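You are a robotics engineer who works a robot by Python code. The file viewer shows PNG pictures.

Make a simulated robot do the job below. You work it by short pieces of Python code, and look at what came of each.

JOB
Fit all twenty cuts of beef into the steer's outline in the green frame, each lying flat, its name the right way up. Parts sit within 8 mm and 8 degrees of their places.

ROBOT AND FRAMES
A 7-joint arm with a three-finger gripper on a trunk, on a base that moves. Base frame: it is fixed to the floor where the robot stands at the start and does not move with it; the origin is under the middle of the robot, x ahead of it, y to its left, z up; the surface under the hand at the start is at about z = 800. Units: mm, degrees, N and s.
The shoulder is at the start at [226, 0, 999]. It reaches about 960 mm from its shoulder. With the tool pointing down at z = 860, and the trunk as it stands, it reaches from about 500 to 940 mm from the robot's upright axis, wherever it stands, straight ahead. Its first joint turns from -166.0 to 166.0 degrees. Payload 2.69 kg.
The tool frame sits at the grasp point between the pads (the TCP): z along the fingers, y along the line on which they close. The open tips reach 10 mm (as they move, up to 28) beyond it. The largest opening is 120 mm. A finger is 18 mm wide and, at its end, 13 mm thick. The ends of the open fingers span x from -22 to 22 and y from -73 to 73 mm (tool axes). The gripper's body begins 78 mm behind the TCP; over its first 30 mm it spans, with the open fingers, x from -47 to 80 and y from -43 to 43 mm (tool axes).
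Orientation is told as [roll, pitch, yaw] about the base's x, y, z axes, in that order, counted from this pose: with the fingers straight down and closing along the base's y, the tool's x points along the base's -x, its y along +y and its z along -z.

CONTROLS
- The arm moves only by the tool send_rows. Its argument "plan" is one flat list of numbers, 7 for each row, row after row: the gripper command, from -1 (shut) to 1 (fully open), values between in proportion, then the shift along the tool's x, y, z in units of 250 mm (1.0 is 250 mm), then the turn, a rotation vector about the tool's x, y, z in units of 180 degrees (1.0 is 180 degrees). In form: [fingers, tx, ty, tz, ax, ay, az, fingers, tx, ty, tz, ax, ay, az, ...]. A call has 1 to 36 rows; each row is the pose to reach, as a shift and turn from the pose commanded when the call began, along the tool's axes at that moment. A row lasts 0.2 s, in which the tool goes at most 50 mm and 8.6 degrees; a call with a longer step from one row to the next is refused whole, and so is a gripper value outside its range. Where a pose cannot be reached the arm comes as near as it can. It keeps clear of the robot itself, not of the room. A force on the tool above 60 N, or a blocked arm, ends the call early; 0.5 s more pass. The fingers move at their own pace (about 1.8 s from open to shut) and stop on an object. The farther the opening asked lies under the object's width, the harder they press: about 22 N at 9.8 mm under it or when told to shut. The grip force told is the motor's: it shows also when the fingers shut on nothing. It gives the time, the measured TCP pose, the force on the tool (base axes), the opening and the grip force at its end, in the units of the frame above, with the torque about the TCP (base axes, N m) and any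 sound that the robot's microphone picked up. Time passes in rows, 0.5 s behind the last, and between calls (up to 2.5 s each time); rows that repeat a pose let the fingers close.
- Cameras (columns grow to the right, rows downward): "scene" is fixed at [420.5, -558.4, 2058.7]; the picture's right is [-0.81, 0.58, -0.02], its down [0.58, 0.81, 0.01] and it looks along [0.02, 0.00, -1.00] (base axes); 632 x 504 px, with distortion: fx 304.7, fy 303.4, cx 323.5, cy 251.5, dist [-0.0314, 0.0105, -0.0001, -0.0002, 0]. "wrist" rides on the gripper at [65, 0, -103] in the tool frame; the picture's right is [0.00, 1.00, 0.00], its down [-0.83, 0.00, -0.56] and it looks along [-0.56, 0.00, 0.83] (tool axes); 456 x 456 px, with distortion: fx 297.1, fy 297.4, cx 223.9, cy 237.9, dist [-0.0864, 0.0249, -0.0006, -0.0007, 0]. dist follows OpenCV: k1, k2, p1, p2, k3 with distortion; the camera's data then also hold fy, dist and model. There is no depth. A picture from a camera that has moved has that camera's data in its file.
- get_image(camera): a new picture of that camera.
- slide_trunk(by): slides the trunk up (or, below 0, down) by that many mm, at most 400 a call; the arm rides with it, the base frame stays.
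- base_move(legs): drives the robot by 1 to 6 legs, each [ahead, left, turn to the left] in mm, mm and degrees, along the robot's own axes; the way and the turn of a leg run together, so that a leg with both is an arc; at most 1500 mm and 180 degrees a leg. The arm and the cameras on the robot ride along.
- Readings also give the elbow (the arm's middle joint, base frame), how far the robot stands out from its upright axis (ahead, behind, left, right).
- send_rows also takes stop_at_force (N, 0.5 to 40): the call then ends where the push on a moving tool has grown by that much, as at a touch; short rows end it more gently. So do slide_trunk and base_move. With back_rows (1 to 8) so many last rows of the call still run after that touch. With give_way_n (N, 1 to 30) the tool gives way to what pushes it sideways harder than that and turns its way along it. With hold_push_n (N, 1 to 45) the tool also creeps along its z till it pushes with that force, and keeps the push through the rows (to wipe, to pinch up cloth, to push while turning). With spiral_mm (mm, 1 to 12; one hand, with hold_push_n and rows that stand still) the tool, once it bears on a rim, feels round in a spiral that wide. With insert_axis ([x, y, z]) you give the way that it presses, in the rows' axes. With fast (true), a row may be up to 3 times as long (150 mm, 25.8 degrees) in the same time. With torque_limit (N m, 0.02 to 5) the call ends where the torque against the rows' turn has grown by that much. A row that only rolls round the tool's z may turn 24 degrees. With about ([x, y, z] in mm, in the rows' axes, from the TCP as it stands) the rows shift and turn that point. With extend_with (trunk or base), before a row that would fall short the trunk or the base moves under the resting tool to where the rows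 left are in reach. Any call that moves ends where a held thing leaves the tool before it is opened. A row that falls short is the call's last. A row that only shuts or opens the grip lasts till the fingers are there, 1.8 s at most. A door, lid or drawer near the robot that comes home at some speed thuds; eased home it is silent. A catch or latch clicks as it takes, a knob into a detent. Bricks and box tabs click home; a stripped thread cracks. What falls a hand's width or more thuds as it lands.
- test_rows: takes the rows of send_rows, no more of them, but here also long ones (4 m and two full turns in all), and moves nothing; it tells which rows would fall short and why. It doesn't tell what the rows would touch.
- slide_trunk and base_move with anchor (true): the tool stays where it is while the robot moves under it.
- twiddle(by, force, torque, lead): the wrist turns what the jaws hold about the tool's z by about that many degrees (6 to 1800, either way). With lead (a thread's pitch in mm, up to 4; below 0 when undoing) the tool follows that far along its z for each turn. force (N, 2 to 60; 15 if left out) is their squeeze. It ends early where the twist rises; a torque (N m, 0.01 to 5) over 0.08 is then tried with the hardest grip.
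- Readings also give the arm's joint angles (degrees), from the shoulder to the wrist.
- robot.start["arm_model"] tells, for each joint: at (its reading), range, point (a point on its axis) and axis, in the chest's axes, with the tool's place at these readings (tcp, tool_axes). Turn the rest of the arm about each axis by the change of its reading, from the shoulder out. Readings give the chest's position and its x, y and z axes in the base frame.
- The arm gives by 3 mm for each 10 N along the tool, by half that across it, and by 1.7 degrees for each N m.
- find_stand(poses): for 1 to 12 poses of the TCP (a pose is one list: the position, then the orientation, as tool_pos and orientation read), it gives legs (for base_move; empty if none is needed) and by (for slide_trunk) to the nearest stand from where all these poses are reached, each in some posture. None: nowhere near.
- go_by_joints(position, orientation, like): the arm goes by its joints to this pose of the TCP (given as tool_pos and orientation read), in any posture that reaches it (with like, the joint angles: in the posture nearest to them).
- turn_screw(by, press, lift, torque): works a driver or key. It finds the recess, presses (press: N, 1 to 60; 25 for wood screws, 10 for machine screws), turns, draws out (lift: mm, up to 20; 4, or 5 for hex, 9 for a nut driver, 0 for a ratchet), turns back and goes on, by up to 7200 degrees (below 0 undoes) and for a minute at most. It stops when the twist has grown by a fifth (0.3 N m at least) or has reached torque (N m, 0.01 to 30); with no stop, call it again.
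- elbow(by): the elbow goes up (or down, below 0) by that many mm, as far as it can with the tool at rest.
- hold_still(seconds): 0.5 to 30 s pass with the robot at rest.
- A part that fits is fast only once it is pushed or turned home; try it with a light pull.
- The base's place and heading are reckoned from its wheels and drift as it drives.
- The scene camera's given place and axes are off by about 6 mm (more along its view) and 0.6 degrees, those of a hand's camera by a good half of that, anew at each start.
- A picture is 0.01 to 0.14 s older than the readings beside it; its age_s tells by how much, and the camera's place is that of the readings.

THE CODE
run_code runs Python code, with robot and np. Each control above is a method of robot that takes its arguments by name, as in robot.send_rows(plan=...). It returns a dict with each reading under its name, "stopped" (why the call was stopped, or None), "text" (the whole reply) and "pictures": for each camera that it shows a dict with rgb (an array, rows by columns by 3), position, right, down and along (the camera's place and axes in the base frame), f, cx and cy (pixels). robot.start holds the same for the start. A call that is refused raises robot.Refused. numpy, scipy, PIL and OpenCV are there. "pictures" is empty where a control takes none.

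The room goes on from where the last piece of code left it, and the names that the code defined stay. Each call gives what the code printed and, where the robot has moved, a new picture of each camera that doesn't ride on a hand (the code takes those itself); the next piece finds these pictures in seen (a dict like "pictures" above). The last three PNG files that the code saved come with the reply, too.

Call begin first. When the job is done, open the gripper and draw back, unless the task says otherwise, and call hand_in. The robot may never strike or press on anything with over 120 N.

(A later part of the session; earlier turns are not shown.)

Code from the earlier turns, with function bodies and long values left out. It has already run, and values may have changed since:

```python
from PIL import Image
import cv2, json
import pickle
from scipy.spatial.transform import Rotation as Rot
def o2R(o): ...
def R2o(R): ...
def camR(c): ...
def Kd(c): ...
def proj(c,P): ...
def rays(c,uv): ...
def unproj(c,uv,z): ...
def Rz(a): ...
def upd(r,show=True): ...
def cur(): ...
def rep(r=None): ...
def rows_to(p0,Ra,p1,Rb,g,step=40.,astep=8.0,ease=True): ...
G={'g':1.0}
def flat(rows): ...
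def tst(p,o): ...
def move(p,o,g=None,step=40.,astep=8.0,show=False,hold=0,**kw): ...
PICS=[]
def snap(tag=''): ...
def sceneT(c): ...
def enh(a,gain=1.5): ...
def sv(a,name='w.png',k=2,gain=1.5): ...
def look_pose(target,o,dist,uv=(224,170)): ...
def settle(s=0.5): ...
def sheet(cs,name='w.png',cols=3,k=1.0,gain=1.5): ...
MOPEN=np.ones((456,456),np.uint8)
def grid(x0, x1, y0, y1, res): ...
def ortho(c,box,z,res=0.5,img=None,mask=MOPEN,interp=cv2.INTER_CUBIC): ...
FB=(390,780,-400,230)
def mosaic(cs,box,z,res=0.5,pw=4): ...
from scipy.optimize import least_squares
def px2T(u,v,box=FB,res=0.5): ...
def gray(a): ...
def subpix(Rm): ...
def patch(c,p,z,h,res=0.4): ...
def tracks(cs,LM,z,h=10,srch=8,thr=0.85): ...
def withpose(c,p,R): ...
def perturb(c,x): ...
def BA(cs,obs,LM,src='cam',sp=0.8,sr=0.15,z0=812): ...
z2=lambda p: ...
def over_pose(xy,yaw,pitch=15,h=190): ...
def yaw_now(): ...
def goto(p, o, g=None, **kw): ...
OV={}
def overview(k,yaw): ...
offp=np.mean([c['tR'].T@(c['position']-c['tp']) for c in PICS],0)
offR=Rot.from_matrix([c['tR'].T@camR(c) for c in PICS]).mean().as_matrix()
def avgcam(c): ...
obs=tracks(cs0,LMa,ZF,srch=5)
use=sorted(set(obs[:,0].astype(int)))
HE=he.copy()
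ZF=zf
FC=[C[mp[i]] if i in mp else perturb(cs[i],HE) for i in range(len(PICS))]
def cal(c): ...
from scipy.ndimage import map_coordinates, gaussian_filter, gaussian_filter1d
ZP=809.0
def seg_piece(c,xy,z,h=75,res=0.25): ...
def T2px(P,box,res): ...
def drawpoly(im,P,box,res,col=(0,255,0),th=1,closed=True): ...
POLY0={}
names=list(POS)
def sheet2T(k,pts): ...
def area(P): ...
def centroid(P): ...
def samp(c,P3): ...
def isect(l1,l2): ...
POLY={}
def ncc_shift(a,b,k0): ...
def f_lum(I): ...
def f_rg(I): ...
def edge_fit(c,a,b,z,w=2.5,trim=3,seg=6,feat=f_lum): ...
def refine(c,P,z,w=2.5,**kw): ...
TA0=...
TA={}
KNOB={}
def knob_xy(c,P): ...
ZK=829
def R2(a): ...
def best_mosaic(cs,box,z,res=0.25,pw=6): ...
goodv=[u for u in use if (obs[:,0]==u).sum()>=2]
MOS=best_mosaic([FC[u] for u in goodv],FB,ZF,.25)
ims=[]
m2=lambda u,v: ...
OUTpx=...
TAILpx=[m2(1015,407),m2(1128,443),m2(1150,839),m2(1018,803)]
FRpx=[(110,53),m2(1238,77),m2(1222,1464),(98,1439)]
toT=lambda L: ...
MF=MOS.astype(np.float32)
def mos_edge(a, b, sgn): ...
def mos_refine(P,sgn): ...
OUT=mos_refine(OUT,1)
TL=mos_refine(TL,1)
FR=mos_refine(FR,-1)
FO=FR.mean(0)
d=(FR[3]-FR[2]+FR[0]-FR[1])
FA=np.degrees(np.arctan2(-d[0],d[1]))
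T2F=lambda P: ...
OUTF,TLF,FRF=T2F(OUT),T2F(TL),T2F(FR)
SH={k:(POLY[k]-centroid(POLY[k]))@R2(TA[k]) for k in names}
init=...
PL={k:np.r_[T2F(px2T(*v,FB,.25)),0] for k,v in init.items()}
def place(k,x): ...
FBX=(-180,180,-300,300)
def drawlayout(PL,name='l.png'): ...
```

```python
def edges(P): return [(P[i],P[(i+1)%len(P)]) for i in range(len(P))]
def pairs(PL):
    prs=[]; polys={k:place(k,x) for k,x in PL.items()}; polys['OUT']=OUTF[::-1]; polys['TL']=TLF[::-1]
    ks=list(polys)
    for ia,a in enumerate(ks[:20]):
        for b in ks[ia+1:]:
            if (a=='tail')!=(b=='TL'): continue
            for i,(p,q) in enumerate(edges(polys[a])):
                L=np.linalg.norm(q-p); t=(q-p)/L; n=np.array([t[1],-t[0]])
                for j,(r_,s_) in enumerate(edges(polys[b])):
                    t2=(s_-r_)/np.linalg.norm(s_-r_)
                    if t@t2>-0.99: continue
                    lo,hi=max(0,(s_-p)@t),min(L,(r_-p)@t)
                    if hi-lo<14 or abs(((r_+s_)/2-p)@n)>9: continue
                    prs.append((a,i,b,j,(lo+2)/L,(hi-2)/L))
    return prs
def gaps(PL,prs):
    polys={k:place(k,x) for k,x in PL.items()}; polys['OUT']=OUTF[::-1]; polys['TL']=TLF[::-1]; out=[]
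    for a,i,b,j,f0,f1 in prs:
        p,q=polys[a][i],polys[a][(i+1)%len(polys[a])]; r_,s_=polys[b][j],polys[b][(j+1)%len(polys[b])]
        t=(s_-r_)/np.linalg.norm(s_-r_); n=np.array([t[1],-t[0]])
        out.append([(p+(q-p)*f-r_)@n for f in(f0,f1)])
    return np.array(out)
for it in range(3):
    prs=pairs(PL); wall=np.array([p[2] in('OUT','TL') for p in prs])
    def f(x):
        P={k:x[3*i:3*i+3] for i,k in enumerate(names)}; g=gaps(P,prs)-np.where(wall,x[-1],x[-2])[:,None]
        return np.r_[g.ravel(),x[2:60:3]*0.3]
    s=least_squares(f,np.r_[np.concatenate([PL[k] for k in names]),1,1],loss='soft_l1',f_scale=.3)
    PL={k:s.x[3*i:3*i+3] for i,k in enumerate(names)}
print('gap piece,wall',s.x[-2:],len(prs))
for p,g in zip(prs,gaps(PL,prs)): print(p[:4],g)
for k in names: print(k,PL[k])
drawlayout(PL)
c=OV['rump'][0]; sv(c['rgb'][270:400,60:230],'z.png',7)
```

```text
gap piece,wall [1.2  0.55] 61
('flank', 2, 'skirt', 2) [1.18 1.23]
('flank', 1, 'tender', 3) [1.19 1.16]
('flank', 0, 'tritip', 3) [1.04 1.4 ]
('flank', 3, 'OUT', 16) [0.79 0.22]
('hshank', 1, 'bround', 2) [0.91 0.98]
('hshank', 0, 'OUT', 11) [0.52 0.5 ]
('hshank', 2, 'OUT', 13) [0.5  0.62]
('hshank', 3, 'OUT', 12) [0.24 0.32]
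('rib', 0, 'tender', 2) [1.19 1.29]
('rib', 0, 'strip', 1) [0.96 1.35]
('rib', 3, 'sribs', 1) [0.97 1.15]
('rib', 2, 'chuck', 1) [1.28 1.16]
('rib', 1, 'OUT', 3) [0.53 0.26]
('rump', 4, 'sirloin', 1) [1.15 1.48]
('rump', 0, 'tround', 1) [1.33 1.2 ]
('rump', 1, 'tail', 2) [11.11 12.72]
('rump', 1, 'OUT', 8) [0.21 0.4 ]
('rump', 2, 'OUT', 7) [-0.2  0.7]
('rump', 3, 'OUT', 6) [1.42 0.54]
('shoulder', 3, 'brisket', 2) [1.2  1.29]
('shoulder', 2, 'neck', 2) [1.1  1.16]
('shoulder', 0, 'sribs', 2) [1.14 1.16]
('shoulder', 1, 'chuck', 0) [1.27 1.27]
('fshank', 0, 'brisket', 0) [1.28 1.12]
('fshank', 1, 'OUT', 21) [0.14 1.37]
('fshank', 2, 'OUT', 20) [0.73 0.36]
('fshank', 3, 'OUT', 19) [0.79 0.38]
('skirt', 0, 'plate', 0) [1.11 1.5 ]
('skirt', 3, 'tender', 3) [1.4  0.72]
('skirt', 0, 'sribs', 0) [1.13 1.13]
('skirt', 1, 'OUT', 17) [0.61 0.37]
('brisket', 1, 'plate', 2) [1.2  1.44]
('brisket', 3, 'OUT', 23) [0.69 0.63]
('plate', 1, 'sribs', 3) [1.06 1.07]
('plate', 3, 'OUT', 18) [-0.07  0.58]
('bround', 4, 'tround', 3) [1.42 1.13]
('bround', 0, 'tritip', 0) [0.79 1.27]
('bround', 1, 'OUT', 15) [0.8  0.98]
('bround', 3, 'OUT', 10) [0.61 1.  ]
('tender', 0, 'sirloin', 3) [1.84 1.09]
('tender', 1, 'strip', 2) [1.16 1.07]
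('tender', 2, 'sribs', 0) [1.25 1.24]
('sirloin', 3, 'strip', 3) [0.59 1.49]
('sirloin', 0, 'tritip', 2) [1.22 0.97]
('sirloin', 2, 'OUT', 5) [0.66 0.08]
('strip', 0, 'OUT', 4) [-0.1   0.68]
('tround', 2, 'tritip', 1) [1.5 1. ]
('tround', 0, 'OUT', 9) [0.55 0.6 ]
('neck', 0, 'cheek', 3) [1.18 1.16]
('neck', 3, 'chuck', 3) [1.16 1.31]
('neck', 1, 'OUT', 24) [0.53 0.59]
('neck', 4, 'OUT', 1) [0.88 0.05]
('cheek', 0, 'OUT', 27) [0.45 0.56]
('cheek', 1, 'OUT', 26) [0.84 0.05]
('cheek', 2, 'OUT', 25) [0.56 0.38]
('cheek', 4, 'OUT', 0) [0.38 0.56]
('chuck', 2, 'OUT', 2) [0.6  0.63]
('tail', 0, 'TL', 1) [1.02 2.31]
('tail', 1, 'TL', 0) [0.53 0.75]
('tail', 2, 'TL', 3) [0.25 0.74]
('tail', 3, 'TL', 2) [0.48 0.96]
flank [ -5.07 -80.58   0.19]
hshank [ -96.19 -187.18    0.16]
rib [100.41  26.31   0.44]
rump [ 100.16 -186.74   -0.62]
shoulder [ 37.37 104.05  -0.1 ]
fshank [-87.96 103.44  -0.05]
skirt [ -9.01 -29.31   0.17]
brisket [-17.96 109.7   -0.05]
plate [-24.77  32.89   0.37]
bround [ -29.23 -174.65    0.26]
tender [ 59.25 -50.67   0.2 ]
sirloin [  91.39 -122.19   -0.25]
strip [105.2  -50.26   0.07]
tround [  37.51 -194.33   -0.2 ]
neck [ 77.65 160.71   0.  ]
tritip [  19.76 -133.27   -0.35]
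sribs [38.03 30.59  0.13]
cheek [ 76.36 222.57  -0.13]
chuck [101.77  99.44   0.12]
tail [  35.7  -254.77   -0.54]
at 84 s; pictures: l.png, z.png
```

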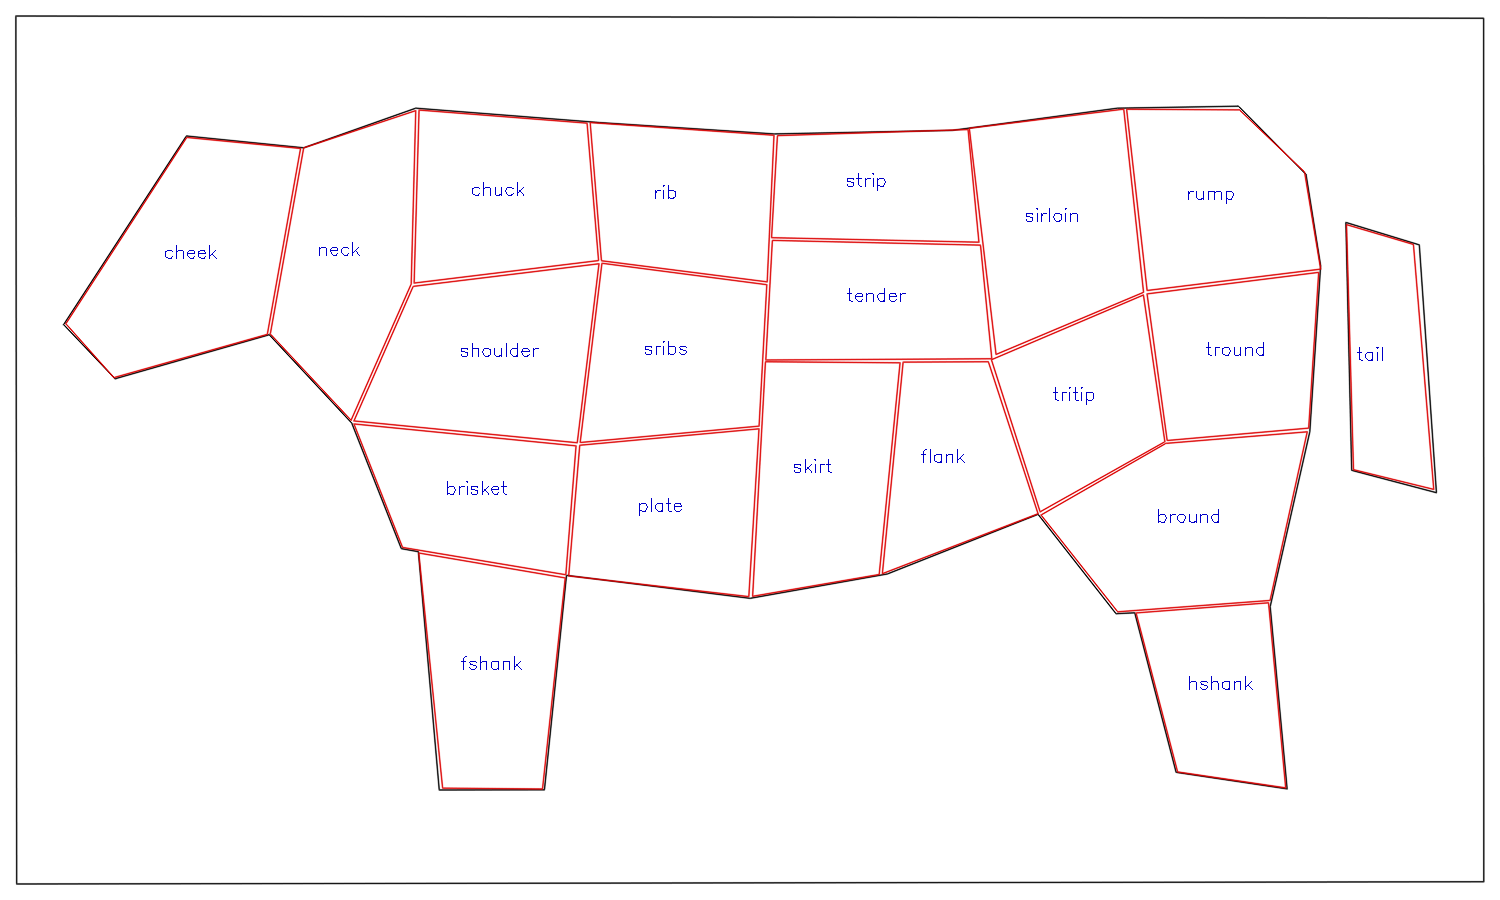

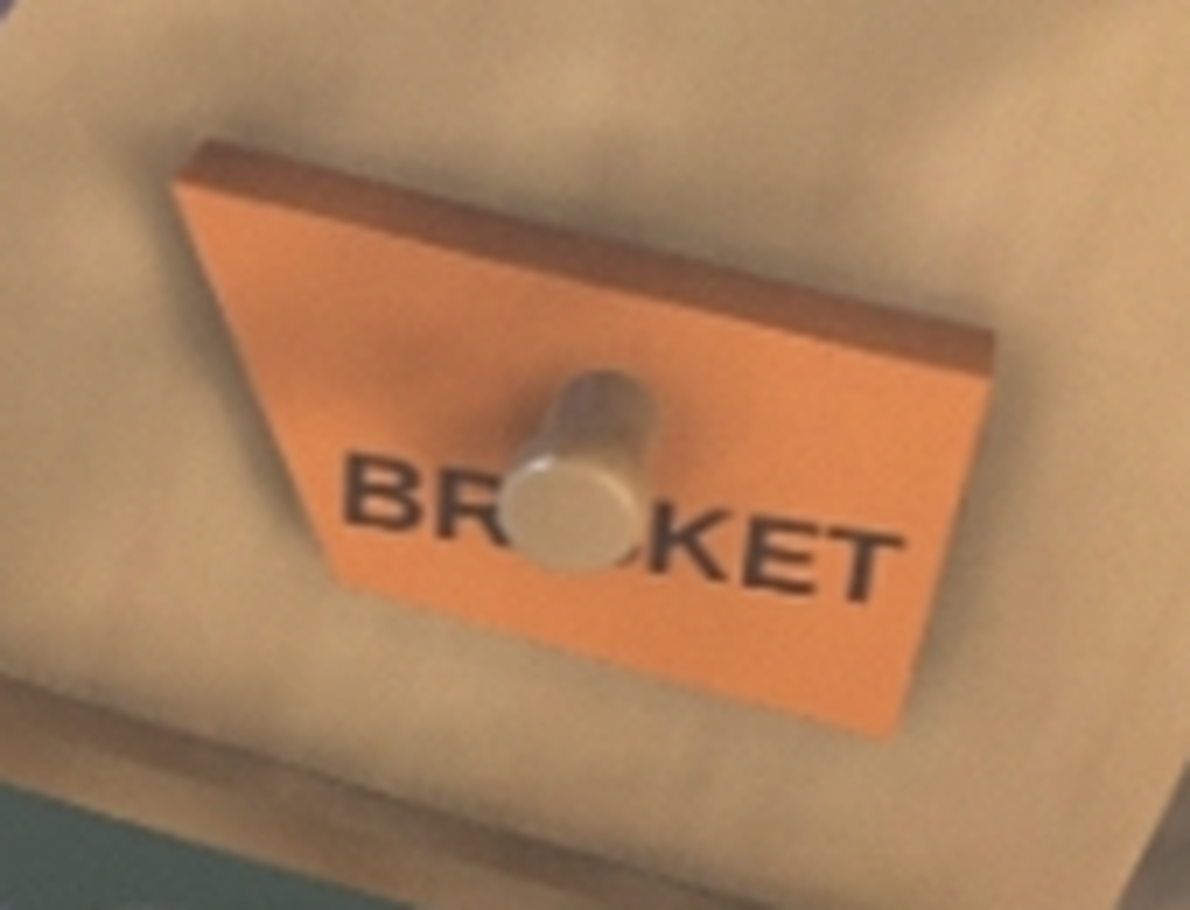

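```python
pickle.dump(dict(PICS=PICS,POLY=POLY,TA=TA,PL=PL,SH=SH,OUTF=OUTF,TLF=TLF,FRF=FRF,FO=FO,FA=FA,HE=HE,ZF=ZF),open('state.pkl','wb'))
gw=lambda w:w/60-1
goto([620,-100,900],[0,0,90],g=gw(14)); move([620,-100,860],[0,0,90],hold=4); rep()
c=snap('closed'); sv(c['rgb'])
def rel(d,yaw=0,step=10,g=None,hold=0,show=False,**kw):
    # shift in table axes from the commanded pose, yaw about the vertical
    if g is not None: G['g']=g
    p0,Ra=cur(); d=np.array(d,float); n=int(max(1,np.ceil(np.linalg.norm(d)/step),np.ceil(abs(yaw)/6)))
    dt=Ra.T@d; rv=Ra.T@np.array([0,0,yaw])
    rows=[[G['g'],*(dt*k/n/250),*(rv*k/n/180)] for k in range(1,n+1)]; rows+=[rows[-1]]*hold
    r=robot.send_rows(plan=flat(rows),**kw); upd(r,show or bool(r['stopped'])); return r
r=rel([0,0,-15],step=5,stop_at_force=3,show=True)
r=rel([0,0,-20],step=0.7,stop_at_force=2.5,show=True); print(r['text'])
```

```text
err 4.3 0.4 t 86.7 T [ 623.96 -101.52  860.3 ] ori [ 0.  -0.3 89.8] F [0.3, 0.3, -0.1] w 14.2 0.0 q [-47.7, 102.3, 81.2, 120.1, 75.0, 91.5, 16.5] stop None
t 86.7 T [ 623.96 -101.52  860.3 ] ori [ 0.  -0.3 89.8] F [0.3, 0.3, -0.1] w 14.2 0.0 q [-47.7, 102.3, 81.2, 120.1, 75.0, 91.5, 16.5] stop None
t 87.7 T [ 619.71 -100.37  845.7 ] ori [ 0.  -0.3 89.8] F [0.2, -0.3, 0.8] w 14.2 0.0 q [-48.1, 101.4, 82.7, 121.1, 76.6, 90.5, 16.2] stop None
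t 92.2 T [620.53 -98.93 836.7 ] ori [ 0.  -0.2 89.8] F [-0.5, 0.7, 0.7] w 14.2 0.0 q [-48.2, 100.8, 83.9, 121.6, 77.7, 89.7, 16.1] stop stopped in row 20: the force on the tool changed by as much as was asked; the commanded pose now lies on the row's line, as far along as the tool got
t: 92.2
tool_pos: [448.5, -440.1, 836.7]
orientation: [0.0, -0.2, 54.4]
ft_force: [-0.5, 0.7, 0.7]
wrist_torque: [-0.02, 0.02, 0.02]
width: 14.2
gripper_force: 0.0
joint angles: [-48.2, 100.8, 83.9, 121.6, 77.7, 89.7, 16.1]
elbow: [536.2, -91.0, 1066.5]
joints allow a turn about the tool's z of: [150.0, -190.0]
trunk travel left (down, up): [-573.0, 40.0]
robot x, y, heading: [-3.8, 2.5, -35.8]
stands out: [665.0, 306.0, 306.0, 306.0]
chest position: [100.9, -73.8, 996.4]
chest axes: [[0.8115, -0.5843, 0.0], [0.5843, 0.8115, 0.0], [0.0, 0.0, 1.0]]
stopped in row 20: the force on the tool changed by as much as was asked; the commanded pose now lies on the row's line, as far along as the tool got
at 92 s; pictures: scene, w.png
```

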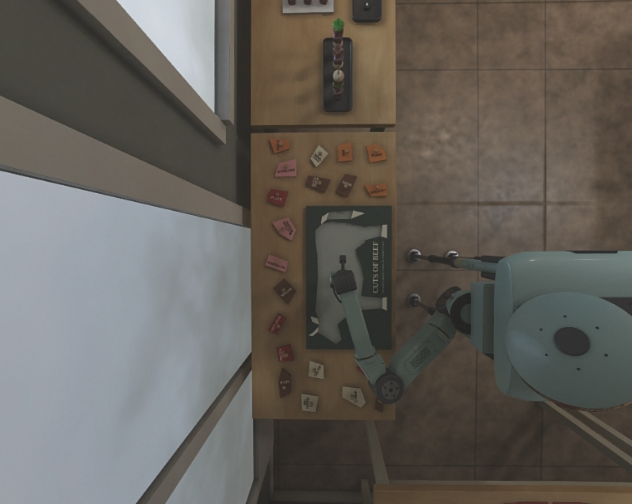

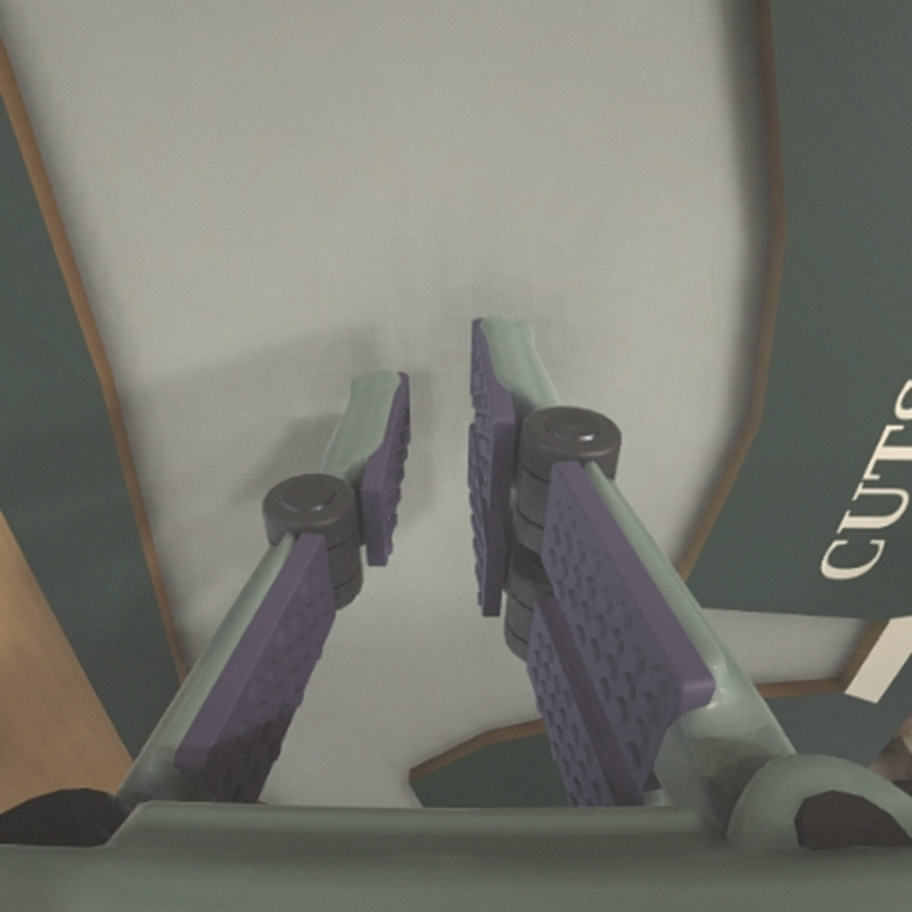

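```python
ctouch=snap('touch')
rel([0,0,20],step=10)
def mk(polys):
    m=np.ones((456,456),np.uint8)
    for p in polys: cv2.fillPoly(m,[np.array(p,np.int32)],0)
    m[:3]=0;m[:,:3]=0;m[:,-3:]=0; return m
BODY=[(0,392),(60,392),(75,397),(360,397),(385,374),(456,374),(456,456),(0,456)]
MSHUT=mk([BODY,[(172,182),(210,182),(210,240),(199,287),(184,300),(168,322),(140,400),(55,400),(130,272),(127,243),(156,230)],[(231,155),(270,155),(284,198),(315,210),(313,240),(362,325),(402,375),(400,400),(280,400),(248,325),(236,311),(229,250)]])
def maskof(c): return MOPEN if c['w']>100 else MSHUT
def edge_pts(P,closed=True,ds=2.0,trim=2.5,skip=()):
    pts=[];nr=[];idx=[];fr=[]
    for i in range(len(P) if closed else len(P)-1):
        if i in skip: continue
        a,b=P[i],P[(i+1)%len(P)]; L=np.linalg.norm(b-a); t=(b-a)/L
        if L<2*trim+1: continue
        s=np.linspace(trim,L-trim,max(2,int((L-2*trim)/ds)+1))
        pts.append(a+s[:,None]*t); nr.append(np.tile([t[1],-t[0]],(len(s),1))); idx+= [i]*len(s); fr+=list(s/L)
    return np.vstack(pts),np.vstack(nr),np.array(idx),np.array(fr)
def measure(c,P3,N3,w,mask,colw=3.,inside=None,feat=None):
    # P3 points, N3 unit normals (from the even colour outwards). returns offset, strength, ok
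    T3=np.cross([0,0,1.],N3); d=np.arange(-w-1.6,w+1.01,0.1); tt=np.array([-.8,-.4,0,.4,.8])
    uv0=proj(c,P3); q=(P3-c['position'])@camR(c)
    un=(proj(c,P3+.5*N3)-proj(c,P3-.5*N3)); ut=(proj(c,P3+.5*T3)-proj(c,P3-.5*T3))
    uv=(uv0[:,None,None]+tt[None,:,None,None]*ut[:,None,None]+d[None,None,:,None]*un[:,None,None]).astype(np.float32).reshape(len(P3),-1,2)
    if 'f32' not in c: c['f32']=c['rgb'].astype(np.float32)
    I=cv2.remap(c['f32'],uv[...,0],uv[...,1],cv2.INTER_CUBIC).reshape(len(P3),5,len(d),3).mean(1)
    ok=cv2.remap(mask,uv[...,0],uv[...,1],cv2.INTER_NEAREST).all(1)&(q[:,2]>20)&(q[:,0]**2+q[:,1]**2<1.6*q[:,2]**2)
    ref=I[:,:7].mean(1,keepdims=True); D=I-ref
    if feat is None: F=np.sqrt((colw*(D[...,0]-D[...,1]))**2+D.mean(-1)**2)
    else: F=feat(I,ref)
    g=gaussian_filter1d(F,2.5,axis=1,order=1)*10; inr=np.abs(d)<=w+.01
    gm=(g*inr).max(1,keepdims=True); pk=(g>=np.roll(g,1,1))&(g>np.roll(g,-1,1))&(g>0.4*gm)&inr
    j=pk.argmax(1); ok&=pk.any(1); j=np.clip(j,1,len(d)-2); ii=np.arange(len(j)); a,b,e=g[ii,j-1],g[ii,j],g[ii,j+1]
    off=d[j]+0.1*np.clip((a-e)/(2*(a-2*b+e)-1e-9),-1,1)
    if inside is not None: ok&=inside(ref[:,0])
    ppm=np.abs(un[:,0]*ut[:,1]-un[:,1]*ut[:,0])/np.linalg.norm(ut,axis=1)
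    return off,b,ok,ppm
isgreen=lambda r:(r[:,1]>r[:,0]*1.02)&(r[:,1]<85)
WHpx=[[(397,249),(326,160),(337,88),(374,151),(477,258)],[(513,263),(565,153),(655,127),(620,241),(545,261)],[(769,1297),(736,1368),(959,1371),(946,1299)][::-1],[m2(728,1279),m2(696,1380),m2(917,1382),m2(913,1311)][::-1],[m2(1018,803),m2(1104,1026),m2(1151,840)][::-1],[m2(1013,412),m2(938,318),m2(1053,328),m2(1128,442)]]
# polylines in frame axes; normals point out of the green
MAP=[(OUTF[::-1].copy(),True),(TLF[::-1].copy(),True),(FRF.copy(),True)]+[(T2F(toT(w)),False) for w in WHpx]
print([round(area(m[0])) for m in MAP])
def F2T(P,fo,fa,z): P=np.asarray(P)@R2(fa).T+fo; return np.c_[P,np.full(len(P),z)]
def camF(c,fo=None,fa=None):
    fo=FO if fo is None else fo; fa=FA if fa is None else fa
    Rm=Rz(fa); return withpose(c,Rm.T@(c['position']-np.r_[fo,0]),Rm.T@camR(c))
def mappts(MAP):
    L=[edge_pts(P,cl) for P,cl in MAP]; base=np.cumsum([0]+[len(P) for P,_ in MAP])
    i0=np.concatenate([l[2]+b for l,b in zip(L,base)]); i1=np.concatenate([(l[2]+1)%len(P)+b for l,b,(P,_) in zip(L,base,MAP)])
    return np.vstack([l[0] for l in L]),np.vstack([l[1] for l in L]),i0,i1,np.concatenate([l[3] for l in L])
z3=lambda P,z:np.c_[P,np.full(len(P),z)]
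MP,MN,MI0,MI1,MFR=mappts(MAP)
c=camF(FC[9]); off,st,ok,ppm=measure(c,z3(MP,ZF),z3(MN,0),1.2,MOPEN,inside=isgreen)
print(ok.sum(),np.percentile(st[ok],[5,25,50,75,95]),off[ok].std())
im=cv2.resize(enh(c['rgb']),None,fx=3,fy=3,interpolation=cv2.INTER_CUBIC)
for q,s_ in zip(proj(c,z3(MP+MN*off[:,None],ZF))[ok],st[ok]): cv2.circle(im,(int(q[0]*3+1.5),int(q[1]*3+1.5)),1,(255,0,0) if s_>12 else (0,0,255),-1)
Image.fromarray(im).save('w.png')
```

```text
[-85072, -3097, 203268, -497, -640, -895, -1106, -827, -654]
463 [ 6.26 11.45 26.41 32.98 71.61] 0.3922995058985736
at 93 s; pictures: scene, w.png
```

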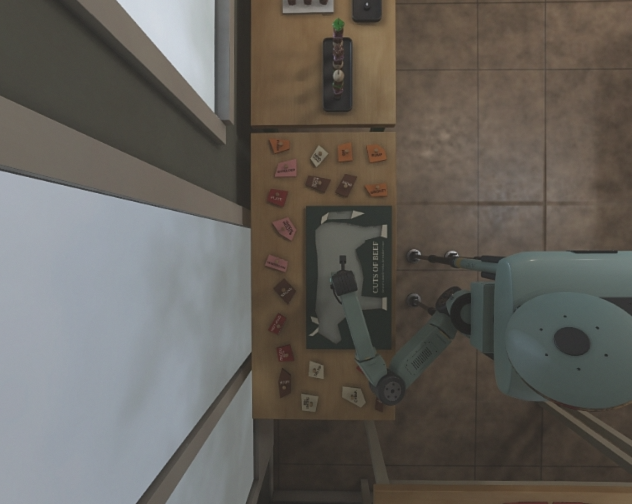

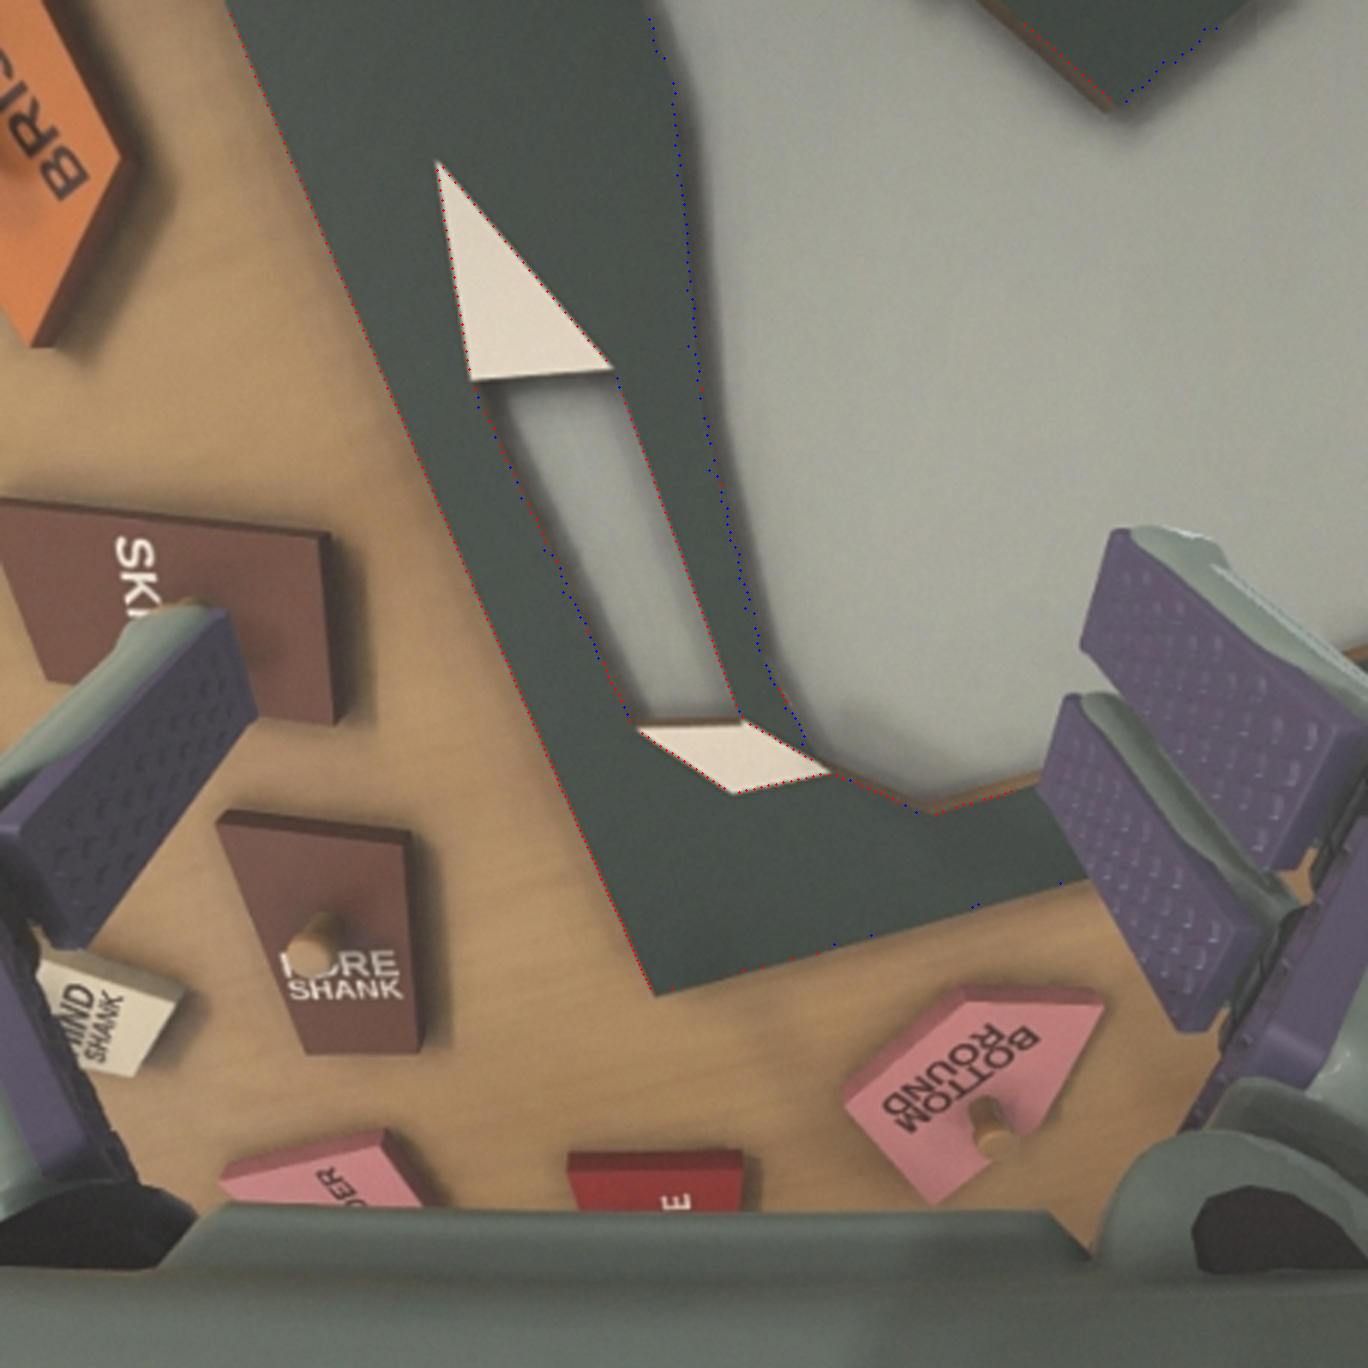

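```python
def pix2n(c,uv):
    K,d=Kd(c); n=cv2.undistortPointsIter(np.asarray(uv,float).reshape(-1,1,2),K,d,None,None,(3,30,1e-9)).reshape(-1,2); return np.c_[n,np.ones(len(n))]
def hit(p,R,n,z): d=n@R.T; return p[:2]+d[:,:2]*((z-p[2])/d[:,2])[:,None]
def pert(p,R,x): return p+R@x[:3],R@Rot.from_rotvec(x[3:6],degrees=True).as_matrix()
def wgt(st,ppm): return 1/np.sqrt((0.12/ppm)**2+(2.0/np.maximum(st,1))**2+0.06**2)
V=np.vstack([P for P,_ in MAP]); V0=V.copy(); cnt=[len(P) for P,_ in MAP]
raws=[camF(avgcam(c)) for c in PICS]; vs=list(range(len(PICS)))
he=HE.copy(); zf=ZF; DV=np.zeros((len(vs),6))
for i in vs:
    if i<len(FC):
        a=camF(FC[i]); Rr=camR(raws[i]); DV[i]=np.r_[Rr.T@(a['position']-raws[i]['position']),Rot.from_matrix(Rr.T@camR(a)).as_rotvec(degrees=True)]-he
for it,w in enumerate([2.5,2,1.5,1.2,1,1,1]):
    MAP=[(P,cl) for P,(_,cl) in zip(np.split(V,np.cumsum(cnt)[:-1]),MAP)]; MP,MN,MI0,MI1,MFR=mappts(MAP)
    nv=len(V); N=7+2*nv+6*len(vs); H=np.zeros((N,N)); b=np.zeros(N); allr=[]; ns=[]
    for i in vs:
        c0=raws[i]; p,R=pert(c0['position'],camR(c0),he+DV[i]); c=withpose(c0,p,R)
        off,st,ok,ppm=measure(c,z3(MP,zf),z3(MN,0),w,maskof(c),inside=isgreen); ok&=(st>9)&(ppm>0.7); ns.append(ok.sum())
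        if ok.sum()<5: continue
        X=MP[ok]+MN[ok]*off[ok,None]; n=pix2n(c,proj(c,z3(X,zf))); r=off[ok]; Nn=MN[ok]
        J=np.zeros((ok.sum(),N)); X0=hit(p,R,n,zf)
        for a in range(6):
            e=np.zeros(6); e[a]=.01; dj=((hit(*pert(c0['position'],camR(c0),he+DV[i]+e),n,zf)-X0)*Nn).sum(1)/.01; J[:,a]=dj; J[:,7+2*nv+6*i+a]=dj
        J[:,6]=((hit(p,R,n,zf+.01)-X0)*Nn).sum(1)/.01; ii=np.arange(len(r))
        for a in range(2):
            J[ii,7+2*MI0[ok]+a]-=Nn[:,a]*(1-MFR[ok]); J[ii,7+2*MI1[ok]+a]-=Nn[:,a]*MFR[ok]
        W=wgt(st[ok],ppm[ok]); W=W**2/(1+(r*W/(2 if it>2 else 6))**2)/4
        H+=J.T@(J*W[:,None]); b-=J.T@(r*W); allr.append(r)
    x=np.r_[he,zf,(V-V0).ravel(),DV.ravel()]; x[6]=0
    pr=1/np.r_[4,4,4,.5,.5,.5,1e3,np.full(2*nv,2.),np.tile([.6,.6,.6,.08,.08,.08],len(vs))]**2
    dx=np.linalg.solve(H+np.diag(pr),b-pr*x); he+=dx[:6]; zf+=dx[6]; V=V+dx[7:7+2*nv].reshape(-1,2); DV+=dx[7+2*nv:].reshape(-1,6)
    r=np.concatenate(allr); print(it,len(r),1.48*np.median(np.abs(r)),he,round(zf,2),DV[np.array(ns)>100].std(0))
print(ns); print(np.linalg.norm(V-V0,axis=1))
MAP=[(P,cl) for P,(_,cl) in zip(np.split(V,np.cumsum(cnt)[:-1]),MAP)]; print(MAP[2][0])
for i in(-2,-1): print(PICS[i]['tp'],DV[i],pert(raws[i]['position'],camR(raws[i]),he+DV[i])[0])
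```

```text
0 9854 0.3433478699475533 [ 2.23 -0.14 -0.03  0.26  0.03 -0.16] 817.4 [0.47 0.38 0.61 0.07 0.06 0.04]
1 9884 0.15552520706504597 [ 2.25 -0.31  0.13  0.25  0.03 -0.16] 817.11 [0.5  0.37 0.53 0.07 0.06 0.04]
2 10020 0.14988412119634462 [ 2.26 -0.35  0.24  0.26  0.03 -0.16] 816.96 [0.5  0.38 0.52 0.08 0.06 0.04]
3 10136 0.1515729655018117 [ 2.35 -0.63  0.74  0.26  0.01 -0.16] 816.3 [0.45 0.34 0.48 0.07 0.05 0.04]
4 10215 0.14367007386125966 [ 2.37 -0.66  0.78  0.26  0.01 -0.16] 816.24 [0.44 0.33 0.46 0.06 0.05 0.04]
5 10228 0.1413651277422939 [ 2.38 -0.66  0.78  0.26  0.01 -0.17] 816.23 [0.43 0.33 0.46 0.06 0.05 0.04]
6 10226 0.14001627200469388 [ 2.39 -0.68  0.83  0.26  0.   -0.17] 816.18 [0.43 0.33 0.45 0.06 0.05 0.04]
[np.int64(577), np.int64(377), np.int64(198), np.int64(441), np.int64(436), np.int64(409), np.int64(441), np.int64(297), np.int64(638), np.int64(460), np.int64(403), np.int64(260), np.int64(341), np.int64(414), np.int64(495), np.int64(581), np.int64(377), np.int64(116), np.int64(309), np.int64(225), np.int64(226), np.int64(303), np.int64(170), np.int64(14), np.int64(0), np.int64(164), np.int64(0), np.int64(92), np.int64(0), np.int64(281), np.int64(18), np.int64(18), np.int64(304), np.int64(307), np.int64(25), np.int64(0), np.int64(0), np.int64(310), np.int64(199)]
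[2.72 3.31 0.47 0.25 0.27 5.24 1.64 1.68 1.63 2.31 0.61 1.83 0.24 0.16 0.37 0.24 0.14 3.23 0.5  0.13 0.09 0.03 0.51 0.22 0.36 0.16 0.14 0.64 0.33 3.47 0.76
 0.13 0.04 0.06 1.74 0.12 0.02 0.19 0.37 0.43 0.34 0.25 0.12 0.28 0.67 0.73 0.23 0.49 0.08 0.29 0.31 0.11 0.23 0.29 0.37 0.2  0.25 0.59 0.97 0.78 0.22]
[[-173.63  293.31]
 [-172.65 -293.54]
 [ 174.43 -293.17]
 [ 173.7   293.71]]
[ 623.96 -101.52  860.3 ] [ 0.19  0.44 -0.29  0.09 -0.01  0.02] [ 31.04 -77.79 962.32]
[620.53 -98.93 836.7 ] [-0.01 -0.17 -0.18  0.05  0.02  0.02] [ 28.83 -75.52 937.95]
at 93 s; pictures: none, as the robot has not moved
```

```python
HE=he.copy(); ZP=ZP+(zf-ZF)+0.2; ZF=zf
FC=[perturb(avgcam(PICS[i]),HE+DV[i]) for i in range(len(PICS))]
OUTF=MAP[0][0][::-1].copy(); MP,MN,MI0,MI1,MFR=mappts(MAP)
def vprofile(c,a,b,zs):
    s=np.linspace(.2,.8,30); P=a+s[:,None]*(b-a)
    Q=np.concatenate([np.broadcast_to(P[None],(len(zs),30,2)),np.broadcast_to(zs[:,None,None],(len(zs),30,1))],-1)
    return samp(c,Q).mean(1)
def peaks(I,zs):
    g=np.linalg.norm(gaussian_filter1d(I,3,axis=0,order=1),axis=1); return [(round(zs[j],1),round(g[j]*10,1)) for j in range(5,len(zs)-5) if g[j]>g[j-1] and g[j]>=g[j+1] and g[j]>.25*g.max()]
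zs=np.arange(795,822,.1)
for ci,ei in[(1,(4,5)),(16,(4,5)),(37,(5,6)),(37,(18,19))]:
    c=camF(FC[ci]); P=MAP[0][0]; print('wall',ci,[(float(a),float(b)) for a,b in peaks(vprofile(c,P[ei[0]],P[ei[1]],zs),zs)])
zs=np.arange(794,816,.1)
for k,ck in[('brisket','rump'),('tritip','tround'),('tritip','neck'),('cheek','sribs')]:
    c=FC[OV[ck][0]['i']]; c0=FC[OV[k][0]['i']]; P,_=refine(c0,POLY[k],ZP,1.5)
    e=max(edges(P),key=lambda e:np.cross(c['position'][:2]-e[0],(e[1]-e[0])/np.linalg.norm(e[1]-e[0])))
    print(k,[(float(a),float(b)) for a,b in peaks(vprofile(c,*e,zs),zs)])
# peg height: brisket peg top in two views
c=FC[OV['rump'][0]['i']]; c0=FC[OV['brisket'][0]['i']]
uv=[60+(570+.5)/7-.5,270+(512+.5)/7-.5]
for z in(826,828,830,832,834): print(z,unproj(c,[uv],z)[0,:2],KNOB['brisket'])
print(ZP,ZF)
```

```text
wall 1 [(800.1, 4.0), (801.9, 5.300000190734863), (803.5, 5.099999904632568), (805.3, 4.800000190734863), (807.9, 16.0), (815.4, 8.899999618530273)]
wall 16 [(801.8, 4.800000190734863), (803.2, 4.900000095367432), (806.4, 5.900000095367432), (808.4, 18.5), (815.8, 12.800000190734863)]
wall 37 []
wall 37 [(795.8, 4.199999809265137), (798.7, 5.199999809265137), (801.2, 6.5), (803.4, 8.300000190734863), (808.9, 3.5), (811.0, 2.700000047683716), (816.1, 10.800000190734863)]
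brisket [(801.7, 12.899999618530273), (810.9, 27.0)]
tritip [(801.7, 26.700000762939453), (811.2, 14.300000190734863)]
tritip [(801.9, 28.799999237060547), (811.0, 15.199999809265137)]
cheek [(800.9, 30.299999237060547), (810.2, 16.399999618530273)]
826 [ 472.56 -452.76] [ 472.52 -453.96]
828 [ 472.46 -454.49] [ 472.52 -453.96]
830 [ 472.37 -456.22] [ 472.52 -453.96]
832 [ 472.27 -457.96] [ 472.52 -453.96]
834 [ 472.17 -459.69] [ 472.52 -453.96]
809.9890680975303 816.1772148114193
at 93 s; pictures: none, as the robot has not moved
```

```python
ZP=810.9; ZFL=808.1; TK=9.0
for k in names:
    c=FC[OV[k][0]['i']]; kw=dict(feat=f_rg,seg=12) if k in('fshank','tail','skirt','neck','sirloin') else {}
    POLY[k],_=refine(c,POLY[k],ZP,1.3,**kw); POLY[k],_=refine(c,POLY[k],ZP,0.8,**kw)
SH={k:(POLY[k]-centroid(POLY[k]))@R2(TA[k]) for k in names}
def solve_layout():
    global PL,prs
    for it in range(2):
        prs=[p for p in pairs(PL) if not(p[0]=='rump' and p[2]=='tail')]; wall=np.array([p[2] in('OUT','TL') for p in prs])
        def f(x):
            P={k:x[3*i:3*i+3] for i,k in enumerate(names)}; g=gaps(P,prs)-np.where(wall,x[-1],x[-2])[:,None]
            return np.r_[g.ravel(),x[2:60:3]*0.3]
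        s=least_squares(f,np.r_[np.concatenate([PL[k] for k in names]),1,1],loss='soft_l1',f_scale=.3)
        PL={k:s.x[3*i:3*i+3] for i,k in enumerate(names)}
    g=gaps(PL,prs); print('gap',s.x[-2:],g[~wall].std(),g[wall].std())
    for p,gi,w in zip(prs,g,wall):
        if np.abs(gi-(s.x[-1] if w else s.x[-2])).max()>.45: print(p[:4],gi)
solve_layout()
def greenprob(c):
    f=cv2.GaussianBlur(c['rgb'].astype(np.float32),(0,0),0.8); r=(f[...,1]-f[...,0])/(f[...,1]+5)
    return (np.clip(r/0.06,0,1)*np.clip((95-f[...,1])/15,0,1)).astype(np.float32)
def coarse(c,mask,rng=20,arng=1.5):
    Pg=greenprob(c); uv=proj(c,z3(MP,ZF)); q=(z3(MP,ZF)-c['position'])@camR(c)
    v=(q[:,2]>20)&(q[:,0]**2+q[:,1]**2<1.3*q[:,2]**2); P=MP[v][::2]; Nn=MN[v][::2]; cen=c['position'][:2]; best=(-1e9,)
    box=(-230,230,-350,350); o,m,_=ortho(c,box,ZF,1.0,img=Pg,mask=mask,interp=cv2.INTER_LINEAR); m=m.astype(np.float32)
    S=((o-.5)*m).astype(np.float32); D=np.arange(-rng,rng+1)
    for a in np.arange(-arng,arng+.01,.25):
        Q=(P-cen)@R2(a).T+cen; sc=0
        for dd,sg in((-1.5,1),(1.5,-1),(-3,.5),(3,-.5)):
            px=np.round(T2px(Q+dd*Nn,box,1.0)).astype(int)
            sc=sc+sg*S[np.clip(px[:,1,None,None]+D[None,:,None],0,459),np.clip(px[:,0,None,None]+D[None,None,:],0,699)].sum(0)
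        j,i=np.unravel_index(sc.argmax(),sc.shape)
        if sc.max()>best[0]: best=(sc.max(),a,np.array([-D[j],-D[i]],float))
    _,a,t=best   # seen = R(a)(map-cen)+cen+t
    Rm=Rz(-a); p=c['position'].copy(); p[:2]=cen-R2(-a)@t
    return withpose(c,p,Rm@camR(c)),best
def fitcam(c,mask,ws=(2.5,1.5,1,1),sp=(1,1,.7),sr=(.08,.08,.15),extra=None):
    p0,R0_=c['position'].copy(),camR(c); x=np.zeros(6); pr=1/np.r_[sp,sr]**2
    mv=lambda x:(p0+x[:3],Rot.from_rotvec(x[3:],degrees=True).as_matrix()@R0_)
    P3,N3=z3(MP,ZF),z3(MN,0)
    for it,w in enumerate(ws):
        p,R=mv(x); cc=withpose(c,p,R); off,st,ok,ppm=measure(cc,P3,N3,w,mask,inside=isgreen); c['f32']=cc['f32']; ok&=(st>9)&(ppm>0.7)
        Pk,Nk,r,W=P3[ok],N3[ok],off[ok],wgt(st[ok],ppm[ok])
        if extra is not None:
            e=extra(cc,w,mask); Pk,Nk,r,W=[np.concatenate([a,b]) for a,b in zip((Pk,Nk,r,W),e)]
        if len(r)<5: return cc,dict(n=0,rms=9,x=x,sd=np.array(1/np.sqrt(pr)))
        n=pix2n(cc,proj(cc,Pk+Nk*r[:,None])); zz=Pk[:,2]
        for sub in range(3):
            X0=hit(*mv(x),n,zz); r=((X0-Pk[:,:2])*Nk[:,:2]).sum(1)
            J=np.stack([((hit(*mv(x+e*.01),n,zz)-X0)*Nk[:,:2]).sum(1)/.01 for e in np.eye(6)],1)
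            Wr=W**2/(1+(r*W/(8 if it==0 else 4 if it==1 else 2))**2)/4; H=J.T@(J*Wr[:,None])+np.diag(pr)
            x=x+np.linalg.solve(H,-J.T@(r*Wr)-pr*x)
    return withpose(c,*mv(x)),dict(n=len(r),rms=1.48*np.median(np.abs(r)),x=x,sd=np.sqrt(np.diag(np.linalg.inv(H))),P=Pk+Nk*r[:,None])
# tool <- camera, calibrated
HP,HR=pert(offp,offR,HE)
def toolof(c): R=camR(c)@HR.T; return c['position']-R@HP,R
def loc(c,mask=None,**kw):
    cc,inf=fitcam(camF(cal(c)),maskof(c) if mask is None else mask,**kw); return cc,inf
def where(tag=''):
    c=snap(tag); cc,inf=loc(c); p,R=toolof(cc); return p,R2o(R),inf,cc
p,o,inf,_=where(); print(p,o,inf['n'],inf['rms'],inf['sd'])
for d,y in[([0,0,0],0),([1,0,0],0),([0.5,0,0],0),([-1,0,0],0),([-0.5,0,0],0),([0,1,0],0),([0,-2,0],0),([0,0,-10],0),([0,0,10],0),([0,0,0],1),([0,0,0],-2),([10,0,0],0),([-10,0,0],0),([0,0,40],0),([0,0,-40],0)]:
    rel(d,y,hold=1); p1,o1,inf,_=where(); print(d,y,'got',p1-p,o1-o,inf['n'],round(inf['rms'],2)); p,o=p1,o1
```

```text
gap [1.39 0.91] 0.1366205312256819 0.3359616821674452
('fshank', 1, 'OUT', 21) [0.56 1.38]
('tround', 2, 'tritip', 1) [1.86 1.3 ]
('cheek', 4, 'OUT', 0) [-0.01  2.86]
('tail', 0, 'TL', 1) [0.99 1.6 ]
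[ 30.91 -10.01 855.69] [-0.02 -0.18 90.38] 279 0.12607275225191655 [0.09 0.11 0.05 0.02 0.02 0.02]
[0, 0, 0] 0 got [ 0.02 -0.18  0.51] [ 0.01 -0.02  0.  ] 286 0.13
[1, 0, 0] 0 got [ 0.99 -0.01  0.03] [0.01 0.   0.  ] 289 0.13
[0.5, 0, 0] 0 got [ 0.02 -0.04 -0.09] [ 0.01 -0.   -0.02] 295 0.13
[-1, 0, 0] 0 got [-0.59 -0.43  0.07] [-0.04 -0.01  0.01] 277 0.14
[-0.5, 0, 0] 0 got [-0.9   0.05 -1.12] [ 0.04  0.   -0.  ] 280 0.12
[0, 1, 0] 0 got [-0.01  1.13  1.05] [-0.02  0.01  0.01] 284 0.13
[0, -2, 0] 0 got [-0.   -2.14 -0.01] [ 0.01 -0.02 -0.01] 287 0.12
[0, 0, -10] 0 got [  0.33   0.22 -10.08] [ 0.03 -0.01  0.02] 254 0.14
[0, 0, 10] 0 got [-0.49 -0.13 10.9 ] [-0.08  0.04 -0.02] 287 0.12
[0, 0, 0] 1 got [ 0.22  0.12 -1.35] [ 0.05 -0.01  1.02] 285 0.13
[0, 0, 0] -2 got [-0.66 -0.11  0.03] [ 0.01  0.02 -2.08] 282 0.14
[10, 0, 0] 0 got [10.09 -0.    0.43] [ 0.14 -0.04 -0.02] 288 0.13
[-10, 0, 0] 0 got [-10.08  -0.15   0.85] [-0.2  -0.   -0.01] 289 0.13
[0, 0, 40] 0 got [-1.39  0.13 39.57] [ 0.03 -0.    0.02] 453 0.15
[0, 0, -40] 0 got [  1.55  -0.7  -40.48] [ 0.06 -0.    0.  ] 278 0.14
at 103 s; pictures: scene
```

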